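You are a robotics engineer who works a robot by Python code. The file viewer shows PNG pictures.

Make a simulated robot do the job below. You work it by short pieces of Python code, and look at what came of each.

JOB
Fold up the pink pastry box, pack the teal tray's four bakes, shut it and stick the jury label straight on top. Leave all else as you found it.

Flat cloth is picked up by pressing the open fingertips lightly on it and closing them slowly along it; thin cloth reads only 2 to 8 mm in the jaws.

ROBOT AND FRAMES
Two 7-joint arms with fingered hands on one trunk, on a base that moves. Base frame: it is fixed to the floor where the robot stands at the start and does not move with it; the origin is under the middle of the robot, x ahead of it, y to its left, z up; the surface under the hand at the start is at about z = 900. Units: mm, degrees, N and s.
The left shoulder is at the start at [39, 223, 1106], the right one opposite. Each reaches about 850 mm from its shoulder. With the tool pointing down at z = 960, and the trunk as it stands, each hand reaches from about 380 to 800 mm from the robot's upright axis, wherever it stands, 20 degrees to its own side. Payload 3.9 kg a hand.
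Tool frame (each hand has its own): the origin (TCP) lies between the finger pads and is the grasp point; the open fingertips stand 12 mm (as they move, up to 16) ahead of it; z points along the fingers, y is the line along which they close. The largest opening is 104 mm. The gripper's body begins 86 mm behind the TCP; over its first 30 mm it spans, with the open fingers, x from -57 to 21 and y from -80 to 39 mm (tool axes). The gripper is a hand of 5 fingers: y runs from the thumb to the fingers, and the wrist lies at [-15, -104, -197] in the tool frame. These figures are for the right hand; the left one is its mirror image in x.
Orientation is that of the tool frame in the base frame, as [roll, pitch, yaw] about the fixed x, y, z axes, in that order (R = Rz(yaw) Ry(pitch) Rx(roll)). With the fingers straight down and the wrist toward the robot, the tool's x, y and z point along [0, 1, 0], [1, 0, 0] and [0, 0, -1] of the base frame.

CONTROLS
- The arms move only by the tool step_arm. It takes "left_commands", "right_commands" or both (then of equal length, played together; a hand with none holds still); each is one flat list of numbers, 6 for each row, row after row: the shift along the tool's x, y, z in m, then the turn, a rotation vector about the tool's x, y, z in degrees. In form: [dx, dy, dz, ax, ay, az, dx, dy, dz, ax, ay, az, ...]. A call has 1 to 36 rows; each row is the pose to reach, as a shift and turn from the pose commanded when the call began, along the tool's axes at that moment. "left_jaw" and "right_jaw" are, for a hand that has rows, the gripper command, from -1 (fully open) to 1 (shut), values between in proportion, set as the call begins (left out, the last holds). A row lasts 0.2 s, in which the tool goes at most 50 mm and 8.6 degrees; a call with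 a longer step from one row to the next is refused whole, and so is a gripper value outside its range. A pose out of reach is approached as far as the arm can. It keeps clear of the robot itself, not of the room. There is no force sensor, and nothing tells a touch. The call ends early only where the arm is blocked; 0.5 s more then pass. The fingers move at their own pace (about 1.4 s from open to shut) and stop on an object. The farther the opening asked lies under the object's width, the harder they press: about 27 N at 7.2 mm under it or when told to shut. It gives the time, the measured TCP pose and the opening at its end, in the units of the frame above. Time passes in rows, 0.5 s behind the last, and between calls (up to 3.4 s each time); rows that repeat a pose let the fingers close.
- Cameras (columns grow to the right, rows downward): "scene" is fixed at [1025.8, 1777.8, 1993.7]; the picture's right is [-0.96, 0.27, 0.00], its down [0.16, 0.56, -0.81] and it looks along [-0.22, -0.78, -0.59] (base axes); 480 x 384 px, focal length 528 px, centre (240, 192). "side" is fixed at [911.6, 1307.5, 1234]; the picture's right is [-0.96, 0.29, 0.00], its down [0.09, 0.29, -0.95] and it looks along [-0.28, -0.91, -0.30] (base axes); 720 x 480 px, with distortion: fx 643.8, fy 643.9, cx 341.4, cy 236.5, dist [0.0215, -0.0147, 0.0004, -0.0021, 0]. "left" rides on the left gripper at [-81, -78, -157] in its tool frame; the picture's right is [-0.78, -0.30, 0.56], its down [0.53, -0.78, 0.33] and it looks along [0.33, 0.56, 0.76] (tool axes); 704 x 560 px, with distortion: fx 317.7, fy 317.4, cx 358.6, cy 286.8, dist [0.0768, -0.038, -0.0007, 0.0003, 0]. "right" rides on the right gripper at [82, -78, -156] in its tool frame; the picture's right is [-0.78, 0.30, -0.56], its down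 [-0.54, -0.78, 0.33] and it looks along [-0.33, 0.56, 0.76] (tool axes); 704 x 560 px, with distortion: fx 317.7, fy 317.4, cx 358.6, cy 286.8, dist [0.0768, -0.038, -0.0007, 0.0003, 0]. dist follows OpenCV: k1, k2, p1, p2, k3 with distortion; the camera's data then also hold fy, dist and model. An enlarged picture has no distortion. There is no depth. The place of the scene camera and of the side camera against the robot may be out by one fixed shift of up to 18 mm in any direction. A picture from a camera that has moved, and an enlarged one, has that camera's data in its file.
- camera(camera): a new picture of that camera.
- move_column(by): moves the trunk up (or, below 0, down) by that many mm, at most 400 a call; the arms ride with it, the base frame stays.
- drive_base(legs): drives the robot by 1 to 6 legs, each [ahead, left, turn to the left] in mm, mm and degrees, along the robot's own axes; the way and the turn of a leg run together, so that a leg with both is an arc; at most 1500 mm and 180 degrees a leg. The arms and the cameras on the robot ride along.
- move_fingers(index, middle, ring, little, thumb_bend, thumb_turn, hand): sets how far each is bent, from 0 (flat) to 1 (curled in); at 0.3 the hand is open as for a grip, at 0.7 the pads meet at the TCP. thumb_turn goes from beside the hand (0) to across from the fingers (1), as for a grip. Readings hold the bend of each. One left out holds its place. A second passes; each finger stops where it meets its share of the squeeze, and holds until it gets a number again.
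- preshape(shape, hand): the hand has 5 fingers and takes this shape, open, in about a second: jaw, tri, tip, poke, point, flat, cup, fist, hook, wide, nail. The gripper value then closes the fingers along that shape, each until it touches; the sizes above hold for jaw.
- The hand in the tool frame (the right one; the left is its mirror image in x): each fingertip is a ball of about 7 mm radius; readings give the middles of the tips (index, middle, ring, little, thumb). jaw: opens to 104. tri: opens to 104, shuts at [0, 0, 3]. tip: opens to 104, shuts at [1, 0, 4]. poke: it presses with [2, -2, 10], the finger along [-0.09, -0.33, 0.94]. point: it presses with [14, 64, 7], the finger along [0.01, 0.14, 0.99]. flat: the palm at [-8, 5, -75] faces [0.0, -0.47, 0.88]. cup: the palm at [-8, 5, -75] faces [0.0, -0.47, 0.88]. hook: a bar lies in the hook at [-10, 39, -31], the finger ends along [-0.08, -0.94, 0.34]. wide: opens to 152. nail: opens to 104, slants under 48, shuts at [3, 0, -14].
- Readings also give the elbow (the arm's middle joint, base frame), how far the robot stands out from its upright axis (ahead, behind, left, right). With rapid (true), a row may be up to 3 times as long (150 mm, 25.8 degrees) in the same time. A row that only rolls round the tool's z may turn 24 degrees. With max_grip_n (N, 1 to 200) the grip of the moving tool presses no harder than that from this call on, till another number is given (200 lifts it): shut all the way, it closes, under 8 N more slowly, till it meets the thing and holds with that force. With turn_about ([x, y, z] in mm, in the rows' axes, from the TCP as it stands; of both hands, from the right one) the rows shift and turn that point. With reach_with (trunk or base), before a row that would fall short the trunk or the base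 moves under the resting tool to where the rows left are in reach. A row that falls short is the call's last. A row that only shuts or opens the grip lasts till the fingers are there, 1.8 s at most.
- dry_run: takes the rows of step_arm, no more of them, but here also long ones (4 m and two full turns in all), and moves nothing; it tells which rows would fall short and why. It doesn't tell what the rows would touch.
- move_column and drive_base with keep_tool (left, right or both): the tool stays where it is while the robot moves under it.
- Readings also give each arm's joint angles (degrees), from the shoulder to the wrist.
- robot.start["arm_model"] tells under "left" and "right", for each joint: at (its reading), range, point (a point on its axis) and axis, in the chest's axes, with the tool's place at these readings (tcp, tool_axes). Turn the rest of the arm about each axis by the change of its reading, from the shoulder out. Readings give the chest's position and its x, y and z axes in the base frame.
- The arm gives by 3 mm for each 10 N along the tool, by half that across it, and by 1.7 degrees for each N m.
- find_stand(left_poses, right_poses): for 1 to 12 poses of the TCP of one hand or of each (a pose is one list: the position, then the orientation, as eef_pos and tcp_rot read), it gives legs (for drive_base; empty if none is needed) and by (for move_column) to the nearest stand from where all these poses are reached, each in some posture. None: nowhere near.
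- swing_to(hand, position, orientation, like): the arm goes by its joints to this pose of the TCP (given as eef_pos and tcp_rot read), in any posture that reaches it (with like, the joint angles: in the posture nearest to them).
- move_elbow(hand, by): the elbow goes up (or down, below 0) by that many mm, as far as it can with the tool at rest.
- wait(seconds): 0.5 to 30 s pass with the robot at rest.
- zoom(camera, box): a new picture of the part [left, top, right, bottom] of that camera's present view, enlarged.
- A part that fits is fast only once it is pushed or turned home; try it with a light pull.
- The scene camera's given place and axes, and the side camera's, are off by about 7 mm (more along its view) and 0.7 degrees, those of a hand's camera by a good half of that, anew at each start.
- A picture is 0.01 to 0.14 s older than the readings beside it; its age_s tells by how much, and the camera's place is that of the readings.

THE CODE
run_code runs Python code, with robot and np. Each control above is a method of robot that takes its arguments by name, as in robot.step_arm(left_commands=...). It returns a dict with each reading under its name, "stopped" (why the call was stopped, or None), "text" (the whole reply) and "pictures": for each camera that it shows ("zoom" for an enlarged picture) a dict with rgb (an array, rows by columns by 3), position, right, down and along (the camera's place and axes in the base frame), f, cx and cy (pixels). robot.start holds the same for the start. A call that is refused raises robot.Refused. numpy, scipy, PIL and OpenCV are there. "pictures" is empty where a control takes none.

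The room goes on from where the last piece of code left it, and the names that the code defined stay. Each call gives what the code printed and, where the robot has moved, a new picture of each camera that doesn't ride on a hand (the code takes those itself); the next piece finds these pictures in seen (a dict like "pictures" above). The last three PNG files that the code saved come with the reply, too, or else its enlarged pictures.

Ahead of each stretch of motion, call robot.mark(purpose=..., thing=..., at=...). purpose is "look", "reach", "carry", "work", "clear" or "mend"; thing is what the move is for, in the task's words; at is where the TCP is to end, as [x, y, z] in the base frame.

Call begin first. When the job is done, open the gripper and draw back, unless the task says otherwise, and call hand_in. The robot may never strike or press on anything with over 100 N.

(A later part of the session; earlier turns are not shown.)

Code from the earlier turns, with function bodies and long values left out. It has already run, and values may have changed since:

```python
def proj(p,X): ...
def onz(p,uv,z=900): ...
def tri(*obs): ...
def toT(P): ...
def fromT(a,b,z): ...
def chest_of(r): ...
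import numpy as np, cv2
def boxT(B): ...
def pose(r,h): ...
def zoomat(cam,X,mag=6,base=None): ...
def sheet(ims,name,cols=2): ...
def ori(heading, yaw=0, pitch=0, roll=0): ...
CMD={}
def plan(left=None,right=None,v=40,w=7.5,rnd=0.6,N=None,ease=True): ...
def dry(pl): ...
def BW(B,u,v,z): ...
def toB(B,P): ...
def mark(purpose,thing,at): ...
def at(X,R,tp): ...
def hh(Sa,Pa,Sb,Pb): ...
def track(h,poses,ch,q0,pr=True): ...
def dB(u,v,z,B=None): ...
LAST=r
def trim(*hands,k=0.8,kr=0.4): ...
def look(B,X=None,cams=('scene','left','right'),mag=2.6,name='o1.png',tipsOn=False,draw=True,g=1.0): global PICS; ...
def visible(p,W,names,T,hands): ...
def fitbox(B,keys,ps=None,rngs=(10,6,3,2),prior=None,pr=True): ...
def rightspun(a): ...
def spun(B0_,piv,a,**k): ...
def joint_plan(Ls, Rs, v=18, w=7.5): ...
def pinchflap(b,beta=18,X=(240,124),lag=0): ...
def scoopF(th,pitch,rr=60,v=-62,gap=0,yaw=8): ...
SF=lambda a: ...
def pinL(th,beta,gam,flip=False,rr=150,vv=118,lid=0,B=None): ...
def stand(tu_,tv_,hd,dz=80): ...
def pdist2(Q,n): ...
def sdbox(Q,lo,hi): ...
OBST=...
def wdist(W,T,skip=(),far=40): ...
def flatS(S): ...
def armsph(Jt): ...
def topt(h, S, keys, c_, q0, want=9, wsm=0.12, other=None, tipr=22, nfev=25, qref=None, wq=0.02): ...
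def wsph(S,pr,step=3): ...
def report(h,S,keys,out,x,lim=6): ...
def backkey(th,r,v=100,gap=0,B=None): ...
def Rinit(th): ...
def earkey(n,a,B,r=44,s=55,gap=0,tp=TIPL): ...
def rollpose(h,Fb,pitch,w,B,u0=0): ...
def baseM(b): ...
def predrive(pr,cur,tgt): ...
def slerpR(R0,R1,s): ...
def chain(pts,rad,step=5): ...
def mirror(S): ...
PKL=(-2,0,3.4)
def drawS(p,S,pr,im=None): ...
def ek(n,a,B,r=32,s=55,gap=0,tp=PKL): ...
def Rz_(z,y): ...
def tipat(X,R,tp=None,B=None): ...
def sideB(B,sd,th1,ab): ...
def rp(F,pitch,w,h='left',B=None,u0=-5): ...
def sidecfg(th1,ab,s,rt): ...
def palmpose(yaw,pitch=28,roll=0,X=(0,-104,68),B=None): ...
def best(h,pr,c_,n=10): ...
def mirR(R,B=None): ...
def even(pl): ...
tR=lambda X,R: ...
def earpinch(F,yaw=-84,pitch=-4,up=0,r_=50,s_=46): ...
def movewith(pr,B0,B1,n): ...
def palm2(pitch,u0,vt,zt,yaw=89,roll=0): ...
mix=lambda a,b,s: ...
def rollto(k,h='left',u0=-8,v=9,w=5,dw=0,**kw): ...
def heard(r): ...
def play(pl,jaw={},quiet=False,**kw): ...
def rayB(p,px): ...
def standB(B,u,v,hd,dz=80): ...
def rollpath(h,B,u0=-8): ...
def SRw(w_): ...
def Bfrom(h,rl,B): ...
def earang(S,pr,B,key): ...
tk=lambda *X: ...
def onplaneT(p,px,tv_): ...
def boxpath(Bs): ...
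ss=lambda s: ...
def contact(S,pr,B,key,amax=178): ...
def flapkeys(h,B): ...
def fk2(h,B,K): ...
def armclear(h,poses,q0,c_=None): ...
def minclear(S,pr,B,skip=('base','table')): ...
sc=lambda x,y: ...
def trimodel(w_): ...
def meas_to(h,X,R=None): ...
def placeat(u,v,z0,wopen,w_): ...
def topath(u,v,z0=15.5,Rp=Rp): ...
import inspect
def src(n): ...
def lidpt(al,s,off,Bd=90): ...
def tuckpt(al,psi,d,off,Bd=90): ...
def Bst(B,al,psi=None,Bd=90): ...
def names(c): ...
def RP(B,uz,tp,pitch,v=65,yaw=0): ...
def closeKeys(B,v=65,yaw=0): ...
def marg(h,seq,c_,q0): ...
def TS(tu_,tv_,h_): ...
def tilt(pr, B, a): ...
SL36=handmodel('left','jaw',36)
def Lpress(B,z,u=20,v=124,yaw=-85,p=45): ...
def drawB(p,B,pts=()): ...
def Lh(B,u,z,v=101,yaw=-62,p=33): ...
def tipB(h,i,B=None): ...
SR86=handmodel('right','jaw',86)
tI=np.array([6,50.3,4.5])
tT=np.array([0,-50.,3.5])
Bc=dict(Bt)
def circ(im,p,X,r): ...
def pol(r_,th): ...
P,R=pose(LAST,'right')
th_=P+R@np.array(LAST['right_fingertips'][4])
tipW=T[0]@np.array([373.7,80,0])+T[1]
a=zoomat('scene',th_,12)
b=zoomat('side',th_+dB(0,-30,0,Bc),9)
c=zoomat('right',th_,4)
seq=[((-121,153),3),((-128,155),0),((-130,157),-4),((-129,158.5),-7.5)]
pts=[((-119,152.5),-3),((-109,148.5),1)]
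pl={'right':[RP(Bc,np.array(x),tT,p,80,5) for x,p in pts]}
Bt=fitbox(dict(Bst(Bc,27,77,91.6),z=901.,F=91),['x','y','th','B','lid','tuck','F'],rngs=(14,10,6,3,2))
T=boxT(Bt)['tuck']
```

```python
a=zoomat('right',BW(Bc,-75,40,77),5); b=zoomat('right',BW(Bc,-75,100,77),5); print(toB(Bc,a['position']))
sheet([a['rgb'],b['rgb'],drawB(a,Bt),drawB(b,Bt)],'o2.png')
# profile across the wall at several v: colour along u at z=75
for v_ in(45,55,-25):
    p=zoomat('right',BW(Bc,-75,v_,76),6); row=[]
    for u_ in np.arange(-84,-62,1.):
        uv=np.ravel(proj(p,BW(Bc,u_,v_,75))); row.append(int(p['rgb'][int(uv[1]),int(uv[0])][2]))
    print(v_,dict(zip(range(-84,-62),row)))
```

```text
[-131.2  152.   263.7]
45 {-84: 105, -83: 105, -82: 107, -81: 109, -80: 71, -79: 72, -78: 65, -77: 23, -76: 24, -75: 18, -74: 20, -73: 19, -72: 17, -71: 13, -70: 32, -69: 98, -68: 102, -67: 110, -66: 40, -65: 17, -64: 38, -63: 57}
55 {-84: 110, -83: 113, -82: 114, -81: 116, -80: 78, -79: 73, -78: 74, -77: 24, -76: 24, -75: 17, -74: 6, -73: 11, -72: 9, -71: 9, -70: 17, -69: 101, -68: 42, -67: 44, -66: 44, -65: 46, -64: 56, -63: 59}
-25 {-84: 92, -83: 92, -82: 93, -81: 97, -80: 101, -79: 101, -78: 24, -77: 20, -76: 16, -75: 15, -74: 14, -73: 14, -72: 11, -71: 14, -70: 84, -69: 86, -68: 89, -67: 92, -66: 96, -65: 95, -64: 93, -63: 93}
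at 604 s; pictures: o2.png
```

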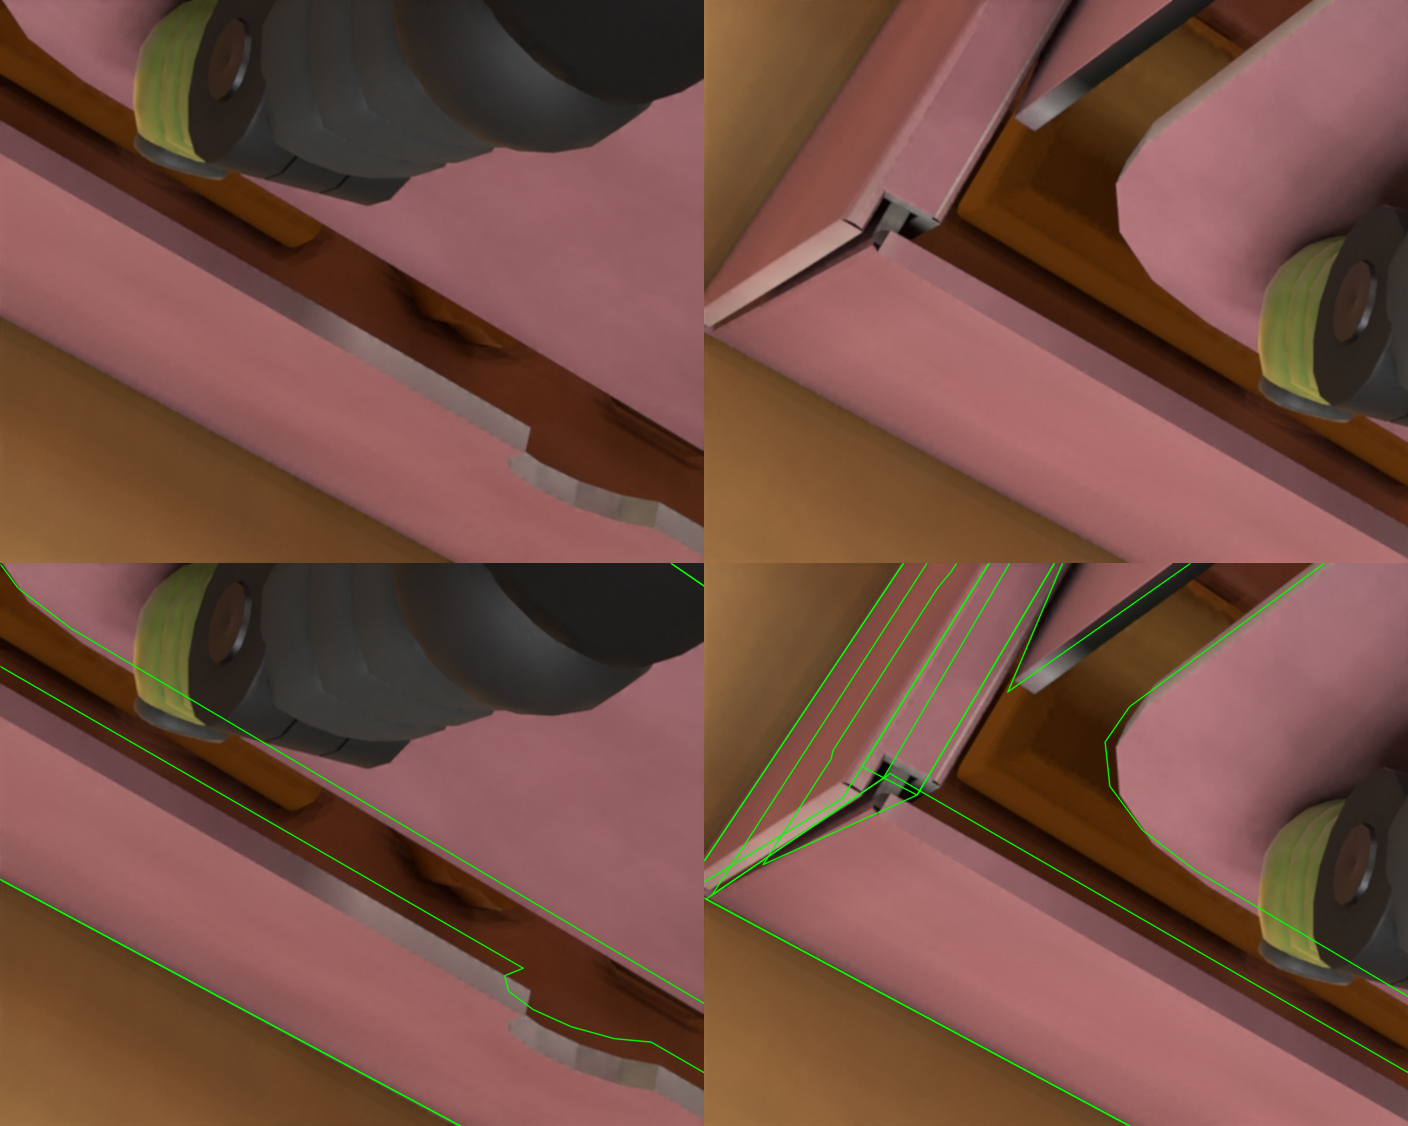

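```python
for z_ in(2.3,12,20):
    print(z_,[toB(Bc,onz(b,uv,900+z_)).round(1).tolist()[:2] for uv in((258,210),(288,165),(315,120))],[toB(Bc,onz(a,uv,900+z_)).round(1).tolist()[:2] for uv in((295,248),(420,325),(620,420))])
c=zoomat('right',BW(Bc,-55,100,20),6); d=zoomat('right',BW(Bc,-55,0,20),6); e=zoomat('left',BW(Bc,-50,-60,20),6)
sheet([np.clip(x['rgb']*1.8,0,255).astype(np.uint8) for x in(c,d,e)],'o2.png')
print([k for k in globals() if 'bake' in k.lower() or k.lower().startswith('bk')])
```

```text
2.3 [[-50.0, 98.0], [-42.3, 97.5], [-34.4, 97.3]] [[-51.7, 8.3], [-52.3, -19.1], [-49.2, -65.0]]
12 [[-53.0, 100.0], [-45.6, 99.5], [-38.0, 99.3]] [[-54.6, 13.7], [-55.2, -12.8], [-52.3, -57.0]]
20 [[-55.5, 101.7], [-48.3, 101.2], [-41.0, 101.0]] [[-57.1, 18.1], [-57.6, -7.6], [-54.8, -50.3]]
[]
at 604 s; pictures: o2.png
```

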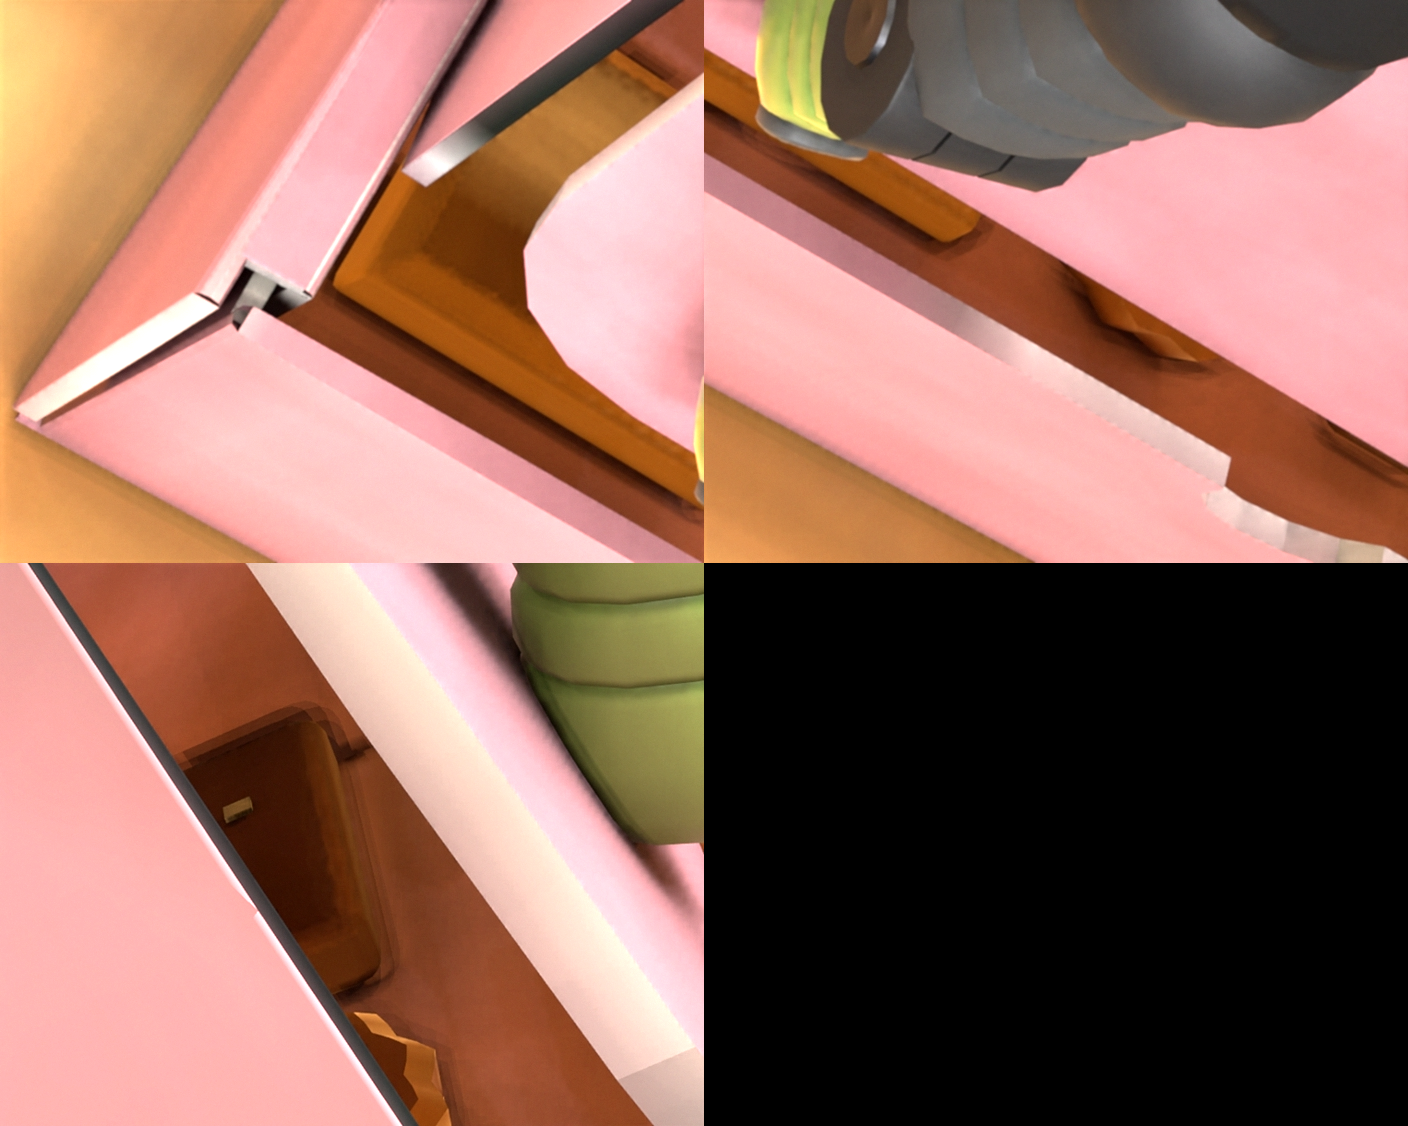

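```python
c0=toB(Bc,CMD['right'][0]+CMD['right'][1]@tT)[[0,2]]; print(c0)
seq=[((-0.6,-4),10),((-1.4,-8.5),11),((-2.4,-13),12),((-3.6,-16.5),13)]
pl={'right':[RP(Bc,c0+np.array(x),tT,p,80,5) for x,p in seq]}
mark('work','tuck the flap into the box',pl['right'][-1][0])
r=play(pl)
print(tipB('right',0),tipB('right',4),tipB('left',0),LAST['right_fingertips'][4])
look(Bc,cams=('scene','side','left','right'),draw=False)
Bt=fitbox(dict(Bst(Bc,21,84,91.6),z=901.,F=90.5),['x','y','th','B','lid','tuck'],rngs=(10,6,3,2)); look(Bt,cams=('scene','side','left','right'))
T=boxT(Bt)['tuck']; print(toB(Bc,T[0]@np.array([373.7,80,0])+T[1]))
a=zoomat('right',BW(Bc,-75,20,77),4); b=zoomat('right',BW(Bc,-75,100,77),4); sheet([a['rgb'],b['rgb']],'o2.png')
```

```text
[-70.6 103. ]
t 605.1 stopped: None | base [-223.6, 624.2, 11.4] chest [-245.2, 622.3, 1188.5]
left T [598.4 669.  972.2] rot [151.8, 0.0, 39.5] w 36.6 jaw q [75, 20, -70, 49, 120, -42, -59] elbT [ 255.  968. 1104.]
right T [ 495.3  633.9 1001.7] rot [167.2, 0.0, 107.6] w 86.7 jaw q [82, 22, -81, 97, 36, -78, 70] elbT [ 238.  325. 1139.]
>> right joints allow a turn about the tool's z of: [120.0, -140.0]
right rows 4 meas-cmd T [-3.2  2.1  0.6] ang 0.87
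[ 20.2  97.4 108.9] [-77.5  81.1  88. ] [ 78.6 100.1  80.2] [-0.2, -49.8, 2.7]
{'x': 387.5, 'y': 651.4, 'th': 11.9, 'B': 92.7, 'lid': 66.9, 'tuck': 107.1} T [524.1 547.5] med 0.33 {'B': 4, 'lid': 8, 'OL': 52, 'lfL': 20, 'OR': 20, 'FeL': 2, 'FeR': 1, 'IR': 1, 'F': 19, 'tuck': 9}
[-71.8  80.2  63.5]
at 605 s; pictures: scene, side, o1.png, o2.png
```

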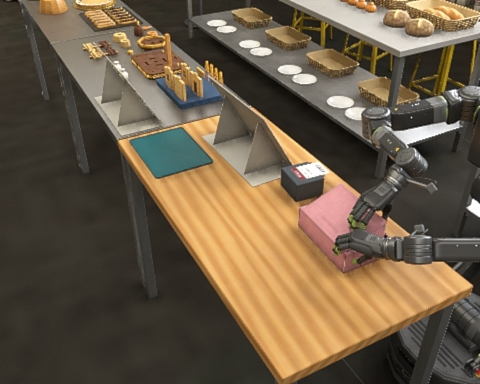

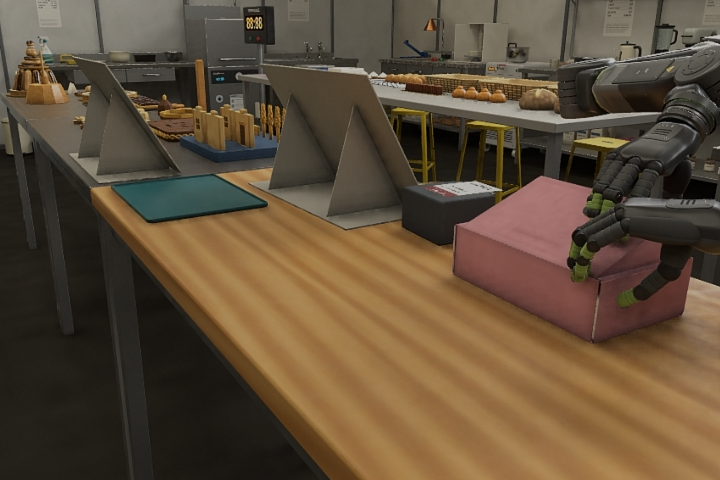

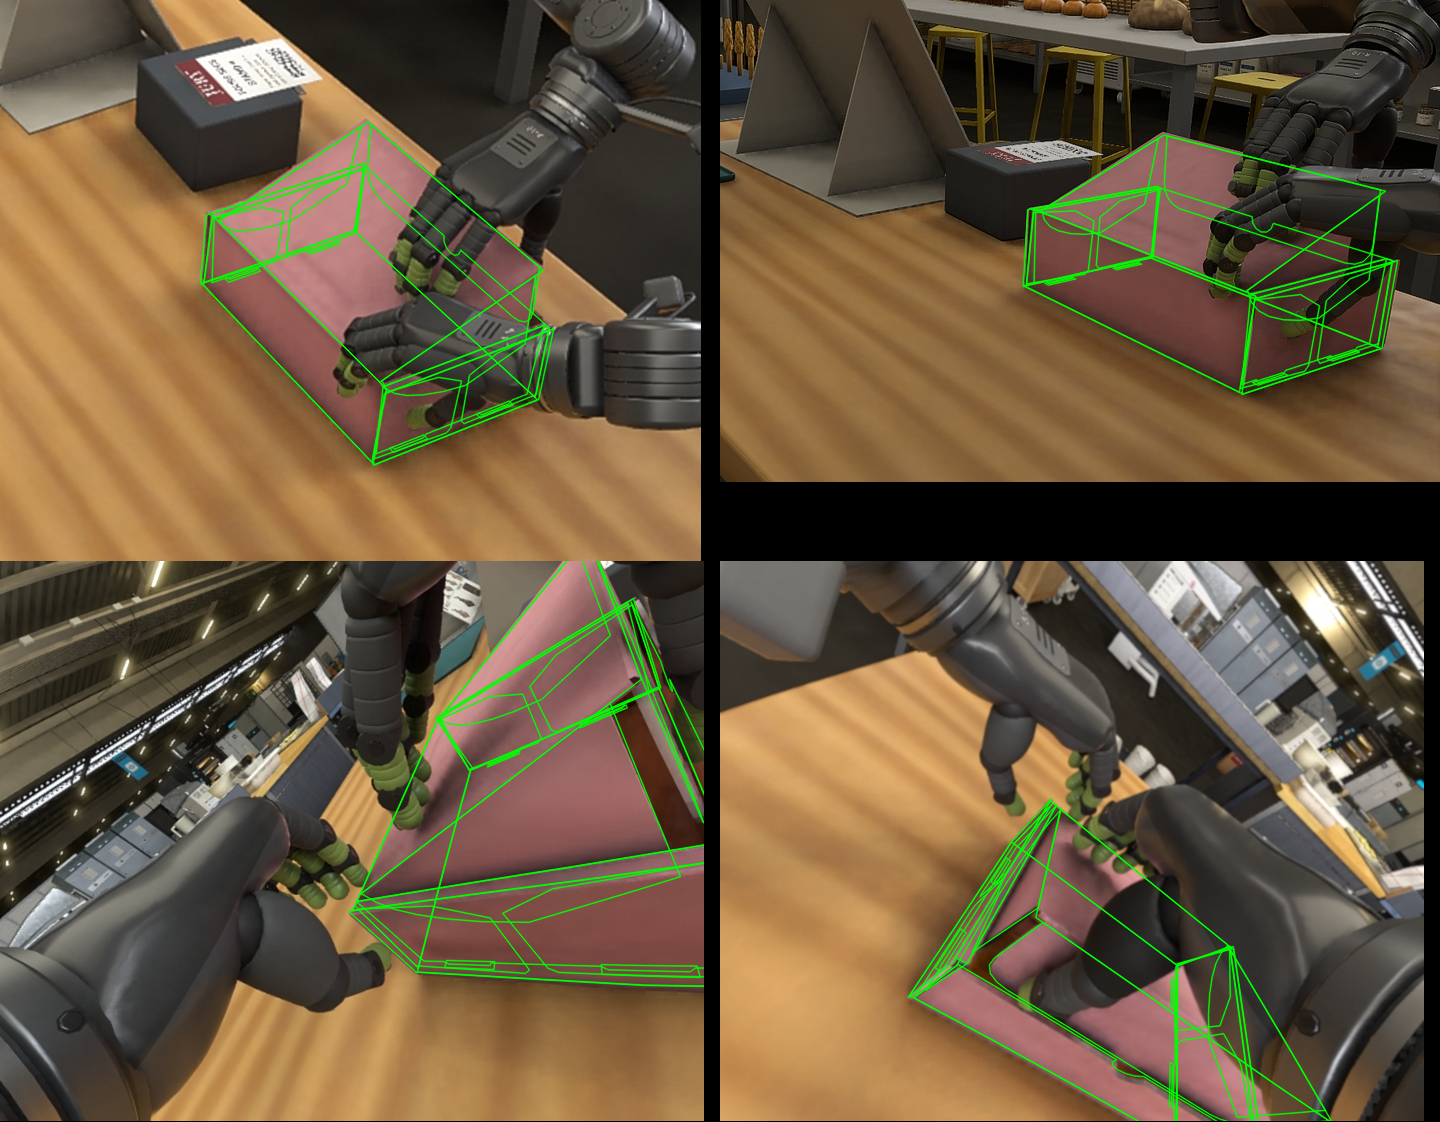

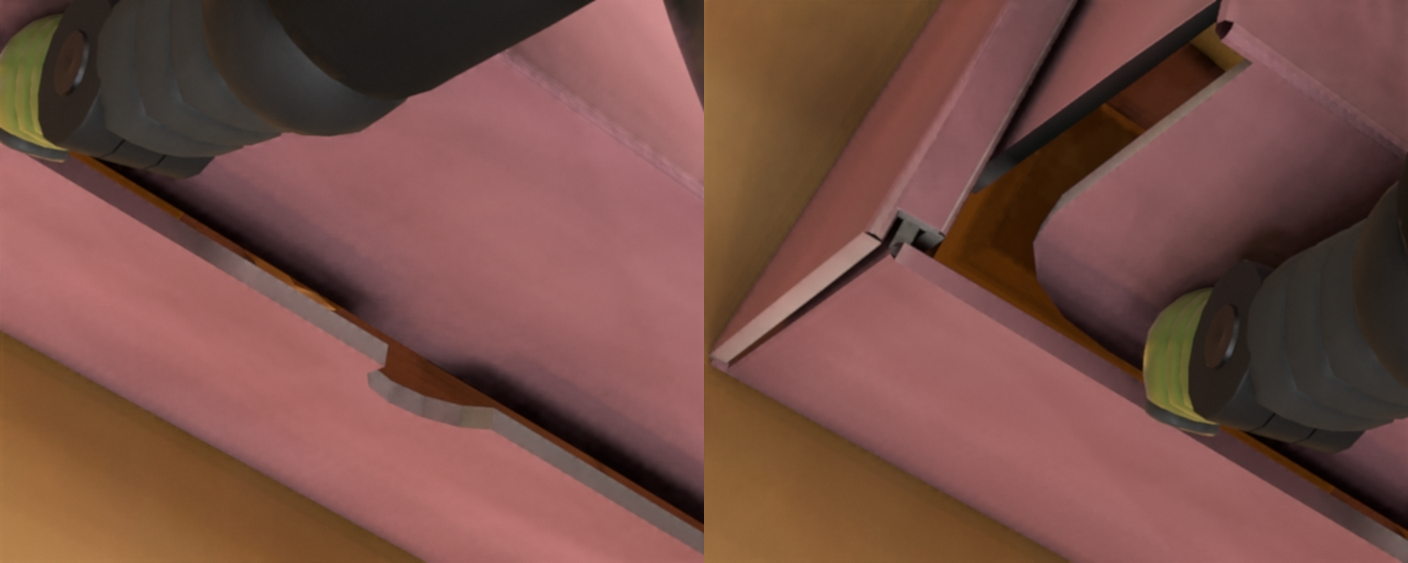

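```python
Bc.update(x=386.9,y=650.9,th=11.8); hd=Bc['th']
ci=toB(Bc,CMD['right'][0]+CMD['right'][1]@tI); print(ci)
def RI(uz,p,v,yaw=5): return RP(Bc,np.array(uz),tI,p,v,yaw)
pl=plan(right=[RI((12,112),15.5,ci[1]),RI((-14,124),14,80),RI((-39,133),10,62,8)],v=17,rnd=0.5)
pl['right']+=[RI(x,p,60,8) for x,p in(((-44,121),9),((-48,107),8),((-50.5,94),7),((-51.5,85),6),((-51.5,80),6))]
print([(toB(Bc,p[0]+p[1]@tT).round().tolist(),toB(Bc,p[0]+p[1]@tI).round().tolist()) for p in pl['right']])
assert 'every row' in dry(pl)['text']
mark('work','press the lid shut',pl['right'][-1][0])
r=play(pl)
print(tipB('right',0),tipB('right',1),tipB('left',0))
look(Bc,cams=('scene','side','left','right'),draw=False)
a=zoomat('right',BW(Bc,-75,105,70),4); b=zoomat('left',BW(Bc,-20,112,76),2.5); c=zoomat('side',BW(Bc,0,0,70),3.2); d=zoomat('scene',BW(Bc,0,0,70),5)
sheet([x['rgb'] for x in(a,b,c,d)],'o2.png')
```

```text
[ 22.7  94.4 108. ]
[([-79.0, 80.0, 86.0], [18.0, 94.0, 110.0]), ([-90.0, 77.0, 89.0], [6.0, 91.0, 115.0]), ([-101.0, 71.0, 96.0], [-5.0, 85.0, 120.0]), ([-113.0, 63.0, 102.0], [-16.0, 78.0, 125.0]), ([-123.0, 54.0, 108.0], [-26.0, 71.0, 128.0]), ([-133.0, 45.0, 114.0], [-36.0, 64.0, 132.0]), ([-136.0, 42.0, 117.0], [-39.0, 62.0, 133.0]), ([-141.0, 40.0, 106.0], [-44.0, 60.0, 121.0]), ([-146.0, 40.0, 94.0], [-48.0, 60.0, 107.0]), ([-148.0, 40.0, 83.0], [-50.0, 60.0, 94.0]), ([-150.0, 40.0, 76.0], [-52.0, 60.0, 85.0]), ([-150.0, 40.0, 71.0], [-52.0, 60.0, 80.0])]
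DRY every row is in reach
right fingertips at the last pose, as now bent (base frame): [[321.0, 700.0, 981.0], [326.0, 683.0, 981.0], [332.0, 667.0, 984.0], [335.0, 652.0, 1000.0], [229.0, 659.0, 972.0]]
t 608.0 stopped: None | base [-223.6, 624.2, 11.4] chest [-244.8, 622.3, 1188.1]
left T [598.4 668.9 972.2] rot [151.8, 0.0, 39.5] w 36.6 jaw q [75, 20, -70, 49, 120, -42, -59] elbT [ 254.  970. 1102.]
right T [420.5 596.8 981.2] rot [173.8, 0.0, 110.5] w 87.7 jaw q [80, 31, -81, 112, 42, -81, 71] elbT [ 213.  274. 1137.]
>> right joints allow a turn about the tool's z of: [120.0, -210.0]
right rows 12 meas-cmd T [-3.2  0.5  2. ] ang 0.73
[-55.6  61.1  83. ] [-51.7  44.7  82. ] [78.4 99.9 80.2]
at 608 s; pictures: scene, side, o1.png, o2.png
```

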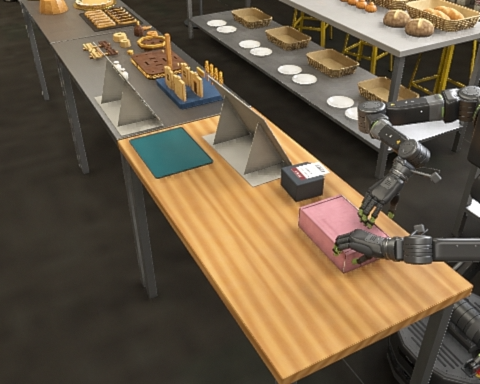

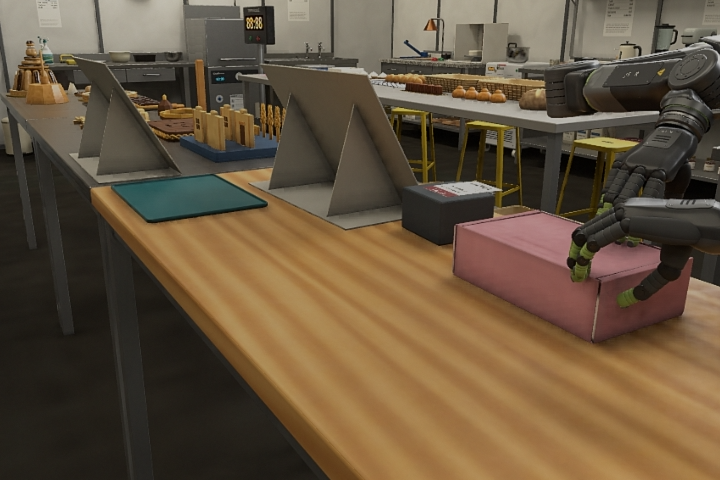

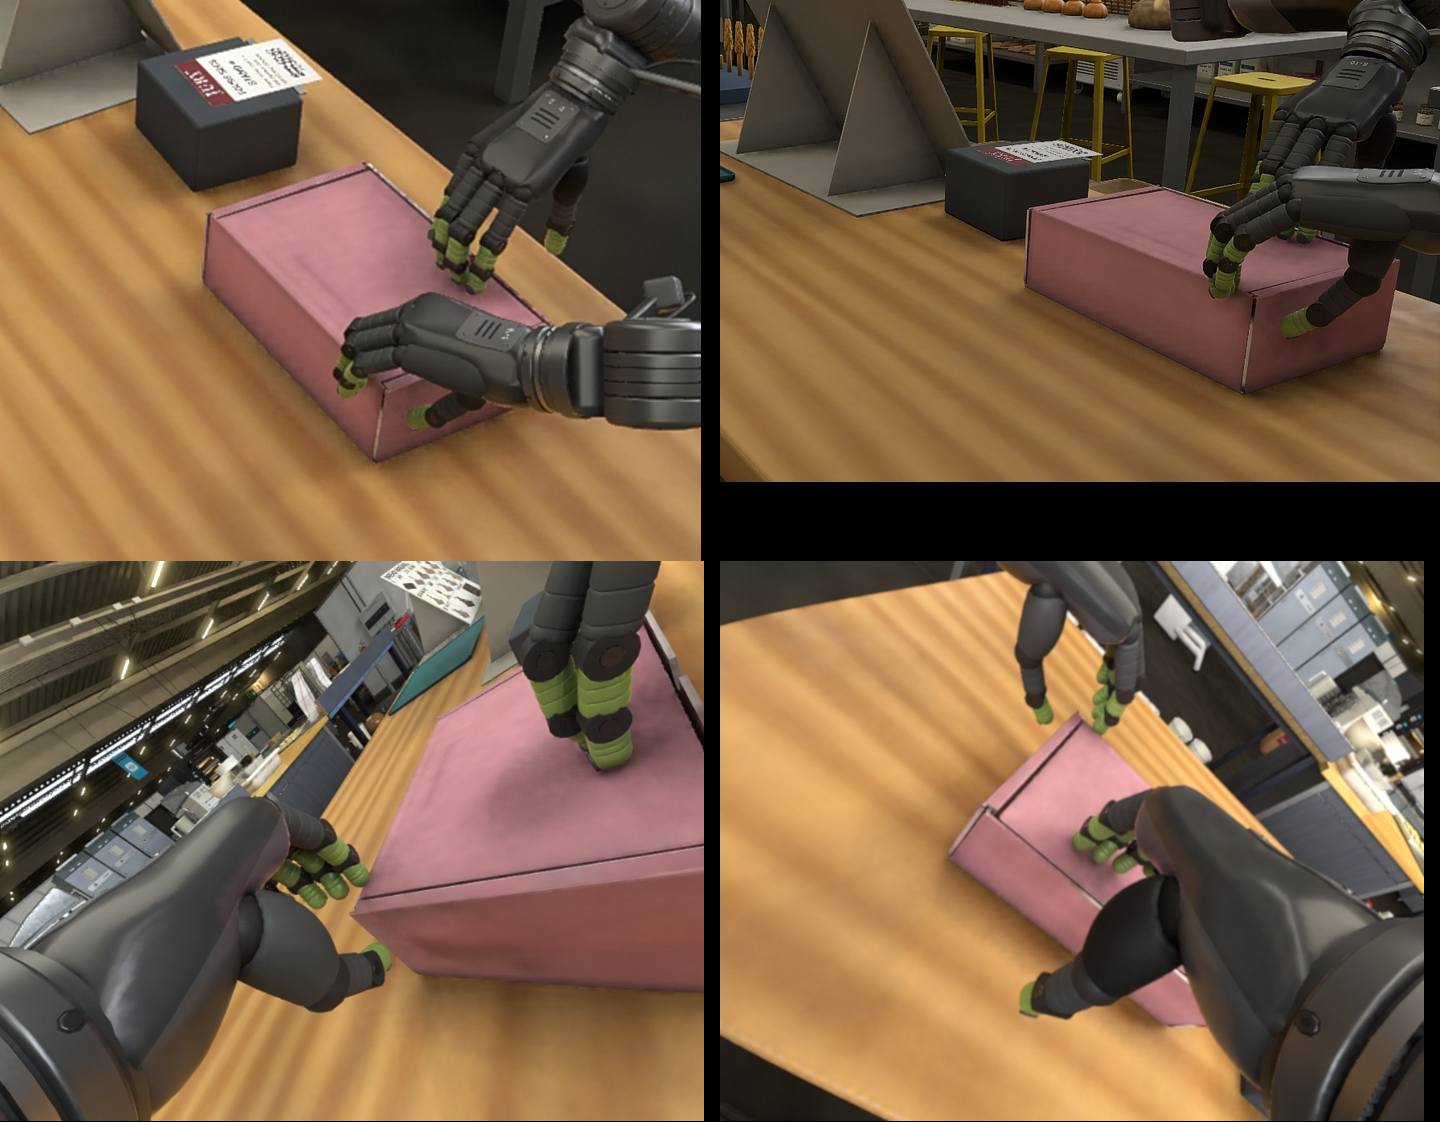

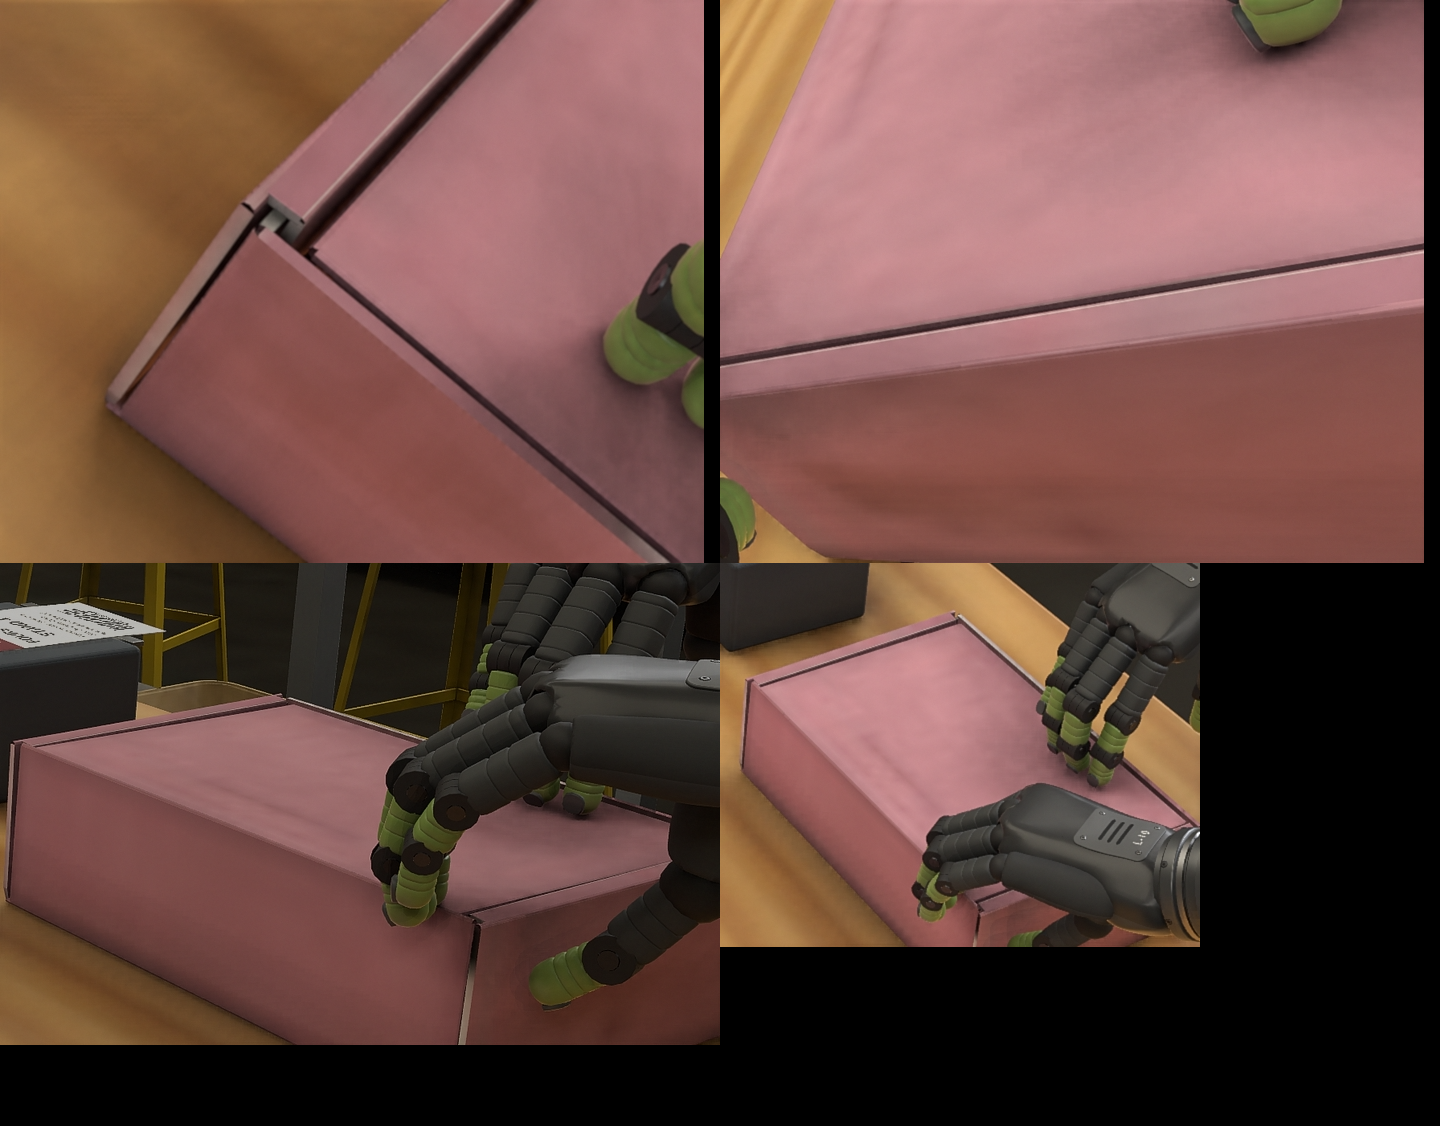

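```python
Lc=fromT(430,260,975)
a=zoomat('side',Lc,6); b=zoomat('scene',Lc,8); c=zoomat('side',fromT(405,290,972),14); d=zoomat('scene',fromT(410,290,972),18)
sheet([np.clip(x['rgb']*1.4,0,255).astype(np.uint8) for x in(a,b,c,d)],'o2.png')
import os; print(sorted(f for f in os.listdir('.') if f.endswith('png')), os.getcwd())
```

```text
['e.png', 'l.png', 'left0.png', 'o1.png', 'o2.png', 'o3.png', 'r.png', 'right0.png', 't.png', 'z1.png', 'z2.png', 'z3.png'] /workdir/runs/start0
at 608 s; pictures: o2.png
```

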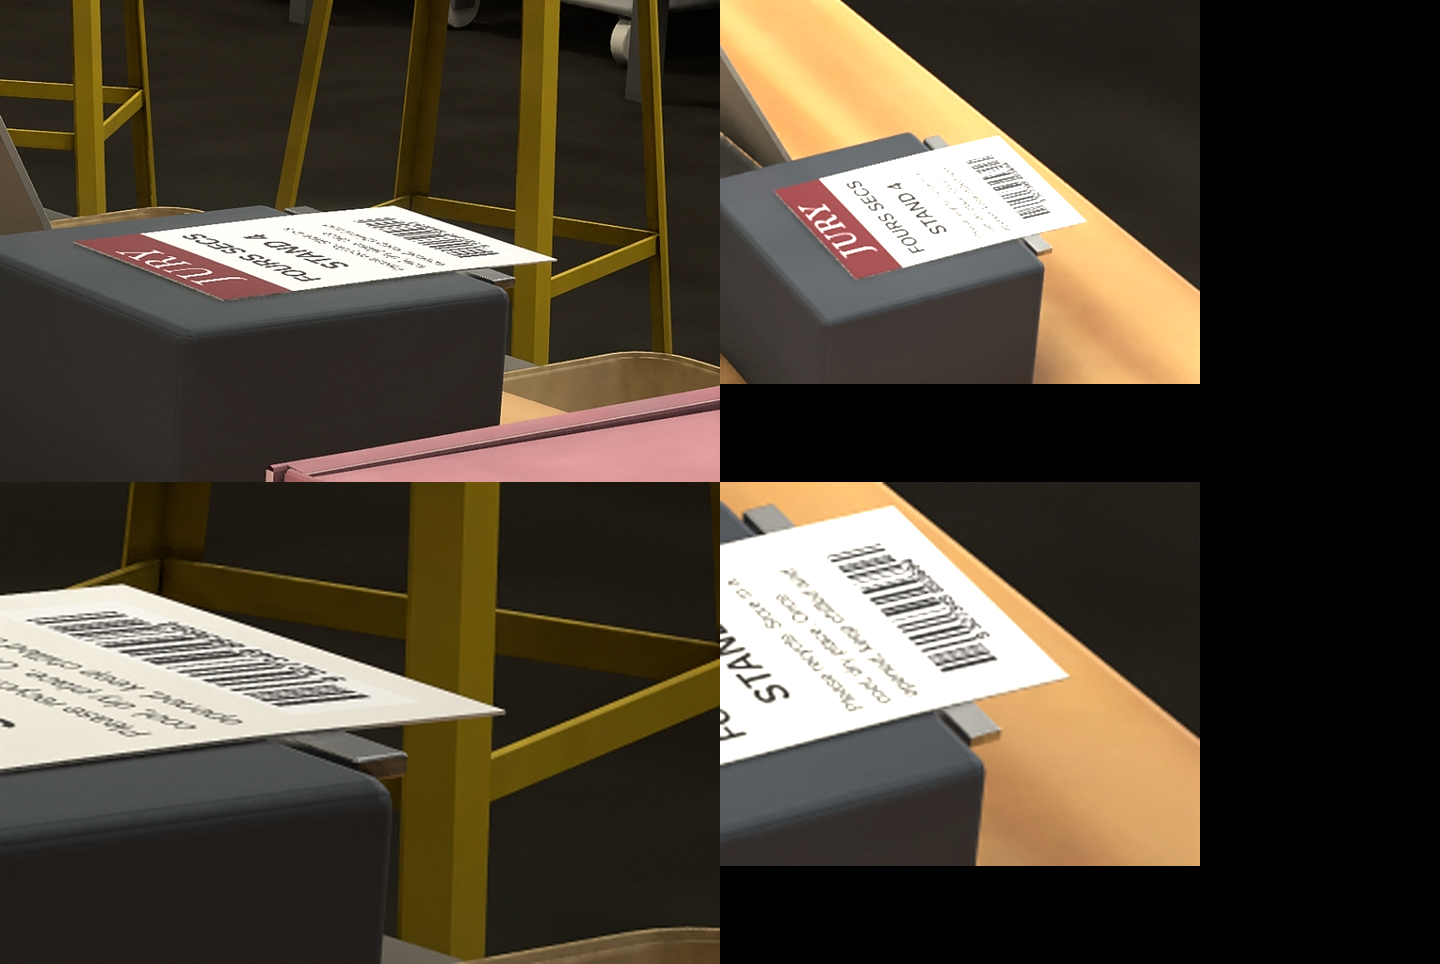

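```python
c_=chest_of(LAST)
print('PKL',PKL)
pa=zoomat('side',fromT(405,290,972),14); pb=zoomat('scene',fromT(410,290,972),18)
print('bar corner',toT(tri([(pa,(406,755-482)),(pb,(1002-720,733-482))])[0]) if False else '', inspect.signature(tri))
print(toT(onz(pb,(1002-720,733-482),974.5)).round(1),toT(onz(pb,(1069-720,678-482),976.3)).round(1),toT(onz(pa,(406,755-482),974.5)).round(1),toT(onz(pa,(505,711-482),976.3)).round(1))
def mirror(S): return {k:v*np.array([-1,1,1,1]) for k,v in S.items()}
ST30=mirror(trimodel(30)); ST0=mirror(trimodel(1))
print({k:ST0[k][[0,len(ST0[k])//3,2*len(ST0[k])//3,-1]].round().tolist() for k in('index','middle','thumb')})
def tabclear(S,pr):
    out={}
    for k,A in S.items():
        W=A[:,:3]@pr[1].T+pr[0]; Tt=np.array([toT(x) for x in W]); lo,hi=OBST[0]
        out[k]=round(float((np.linalg.norm(np.maximum(0,np.maximum(np.array(lo)-Tt,Tt-np.array(hi))),axis=1)-A[:,3]).min()))
    return out
for p in(70,75,80,85): print(p,tabclear(ST30,(fromT(400,264.5,976.3),ori(8.2,0,p))))
Bs=Bst(Bc,0,88,91.5)
for p in(65,70,75):
    for z_ in(100,105,110): print(p,z_,round(np.degrees(np.arcsin((z_-76.5)/103))),minclear(ST0,(BW(Bc,-44,0,z_),ori(hd,0,p)),Bs,skip=()),end=' | ')
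    print()
seq=[(BW(Bc,-105,40,115),ori(hd,8,8)),(fromT(385,420,1030),ori(10,0,45)),(fromT(352,268,985),ori(8.2,0,76)),(fromT(400,264.5,976.3),ori(8.2,0,78)),(fromT(390,264.5,1040),ori(8.2,0,76)),(BW(Bc,-50,-130,140),ori(hd,0,73)),(BW(Bc,-44,0,108),ori(hd,0,72))]
track('right',seq,c_,LAST['right_joint angles']);
```

```text
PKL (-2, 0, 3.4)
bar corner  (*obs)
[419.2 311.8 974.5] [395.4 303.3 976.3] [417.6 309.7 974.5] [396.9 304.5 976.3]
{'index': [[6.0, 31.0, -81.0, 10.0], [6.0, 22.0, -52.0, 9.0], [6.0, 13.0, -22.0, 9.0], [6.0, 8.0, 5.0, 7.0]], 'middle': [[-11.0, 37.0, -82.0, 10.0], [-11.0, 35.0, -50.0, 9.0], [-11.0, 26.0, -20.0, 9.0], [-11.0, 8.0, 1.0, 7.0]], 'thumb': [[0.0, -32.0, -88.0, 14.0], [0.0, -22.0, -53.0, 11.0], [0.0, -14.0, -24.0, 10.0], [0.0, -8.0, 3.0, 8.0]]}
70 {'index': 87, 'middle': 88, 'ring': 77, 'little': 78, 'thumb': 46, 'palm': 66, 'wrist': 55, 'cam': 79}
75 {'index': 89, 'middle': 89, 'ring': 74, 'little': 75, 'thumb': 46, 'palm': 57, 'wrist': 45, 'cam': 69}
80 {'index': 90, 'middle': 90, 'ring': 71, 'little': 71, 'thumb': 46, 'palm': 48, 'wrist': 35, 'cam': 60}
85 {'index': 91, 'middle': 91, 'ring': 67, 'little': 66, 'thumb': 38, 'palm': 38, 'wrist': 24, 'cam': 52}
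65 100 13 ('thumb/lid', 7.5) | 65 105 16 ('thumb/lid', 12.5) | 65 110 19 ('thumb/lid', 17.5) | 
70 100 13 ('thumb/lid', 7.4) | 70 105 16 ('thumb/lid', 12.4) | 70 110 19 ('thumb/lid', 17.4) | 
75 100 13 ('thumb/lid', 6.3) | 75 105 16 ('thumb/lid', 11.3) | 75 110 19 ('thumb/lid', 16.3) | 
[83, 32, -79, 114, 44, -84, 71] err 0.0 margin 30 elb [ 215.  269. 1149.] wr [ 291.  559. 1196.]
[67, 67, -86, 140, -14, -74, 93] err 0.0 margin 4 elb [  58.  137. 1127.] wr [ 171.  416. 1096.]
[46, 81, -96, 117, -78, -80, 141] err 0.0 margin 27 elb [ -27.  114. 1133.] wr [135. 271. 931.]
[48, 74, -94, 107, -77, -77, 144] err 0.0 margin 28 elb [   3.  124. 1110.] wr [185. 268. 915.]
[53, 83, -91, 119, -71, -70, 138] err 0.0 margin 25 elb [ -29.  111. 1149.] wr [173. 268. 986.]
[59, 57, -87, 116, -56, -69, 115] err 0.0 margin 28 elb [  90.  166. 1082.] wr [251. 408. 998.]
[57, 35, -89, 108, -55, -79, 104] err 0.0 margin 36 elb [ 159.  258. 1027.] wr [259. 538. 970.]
at 608 s; pictures: 1864_zoom.png, 1866_zoom.png
```

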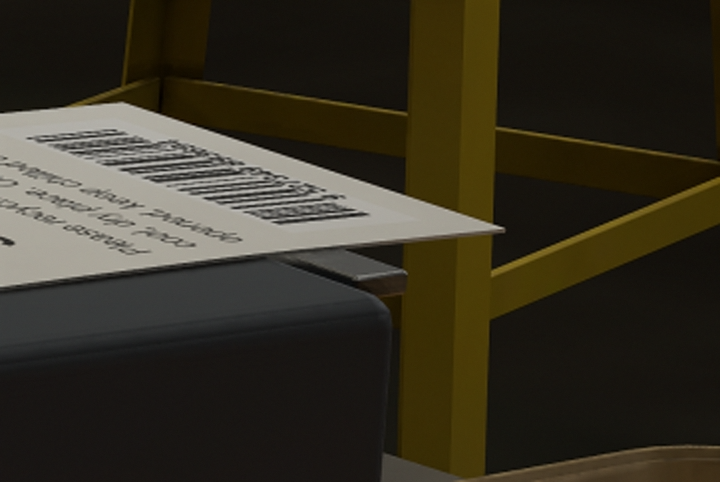

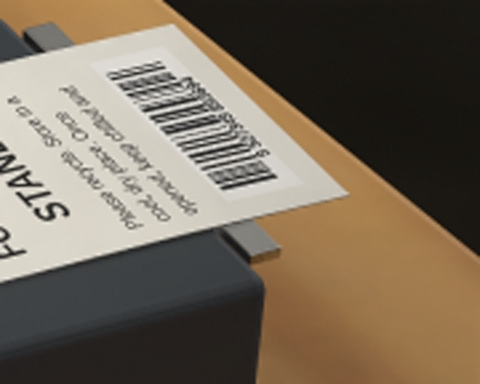

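```python
trim('left','right')
tPk=np.array([-2,0,3.4])
def LP(B,u,v,z,yaw=-50,p=15): return at(BW(B,u,v,z),ori(B['th'],yaw,p),tPk)
Lk=[(CMD['left'][0]+dB(4,3,22,Bc),CMD['left'][1]),LP(Bc,45,85,150)]
Rk=[(CMD['right'][0]+dB(0,0,18,Bc),CMD['right'][1]),(BW(Bc,-100,-20,135),ori(hd,6,14))]
pl=plan(left=Lk,right=Rk,v=20,rnd=0.6)
print(marg('left',Lk+[LP(Bc,45,10,84)],c_,LAST['left_joint angles']),[hh(SL36,a,SR86,b)[0] for a,b in zip(pl['left'],pl['right'])])
assert 'every row' in dry(pl)['text']
mark('clear','pink pastry box',Rk[-1][0])
r=play(pl)
Bs=Bst(Bc,0,88,90); Bs['F']=89
look(Bs,cams=('scene','side','left','right'),draw=False)
a=zoomat('right',BW(Bc,-75,105,70),4); b=zoomat('left',BW(Bc,-20,112,76),2.5); c=zoomat('side',BW(Bc,0,0,70),3.2); d=zoomat('scene',BW(Bc,0,0,70),5)
sheet([x['rgb'] for x in(a,b,c,d)],'o2.png')
```

```text
[42, 43, 31] [121.3, 124.7, 123.7, 116.6, 108.2, 102.6, 101.1]
DRY every row is in reach
left fingertips at the last pose, as now bent (base frame): [[429.0, 724.0, 1052.0], [440.0, 737.0, 1052.0], [450.0, 750.0, 1056.0], [457.0, 763.0, 1069.0], [394.0, 760.0, 1040.0]]
right fingertips at the last pose, as now bent (base frame): [[338.0, 632.0, 1042.0], [344.0, 616.0, 1042.0], [348.0, 600.0, 1045.0], [348.0, 584.0, 1060.0], [247.0, 596.0, 1019.0]]
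t 610.6 stopped: None | base [-223.6, 624.2, 11.4] chest [-244.2, 623.1, 1190.1]
left T [ 570.7  632.9 1048.7] rot [165.3, -0.4, 51.7] w 38.0 jaw q [96, 20, -93, 65, 99, -38, -7] elbT [ 263.  966. 1212.]
right T [ 423.5  529.3 1033.8] rot [166.3, -0.3, 108.4] w 87.5 jaw q [83, 44, -77, 121, 41, -80, 70] elbT [ 175.  219. 1158.]
>> left joints allow a turn about the tool's z of: [40.0, -120.0]
>> right joints allow a turn about the tool's z of: [110.0, -220.0]
left rows 7 meas-cmd T [-0.5 -0.2 -4.6] ang 0.51
right rows 7 meas-cmd T [ 0.5  0.  -1.2] ang 0.74
at 611 s; pictures: scene, side, o1.png, o2.png
```

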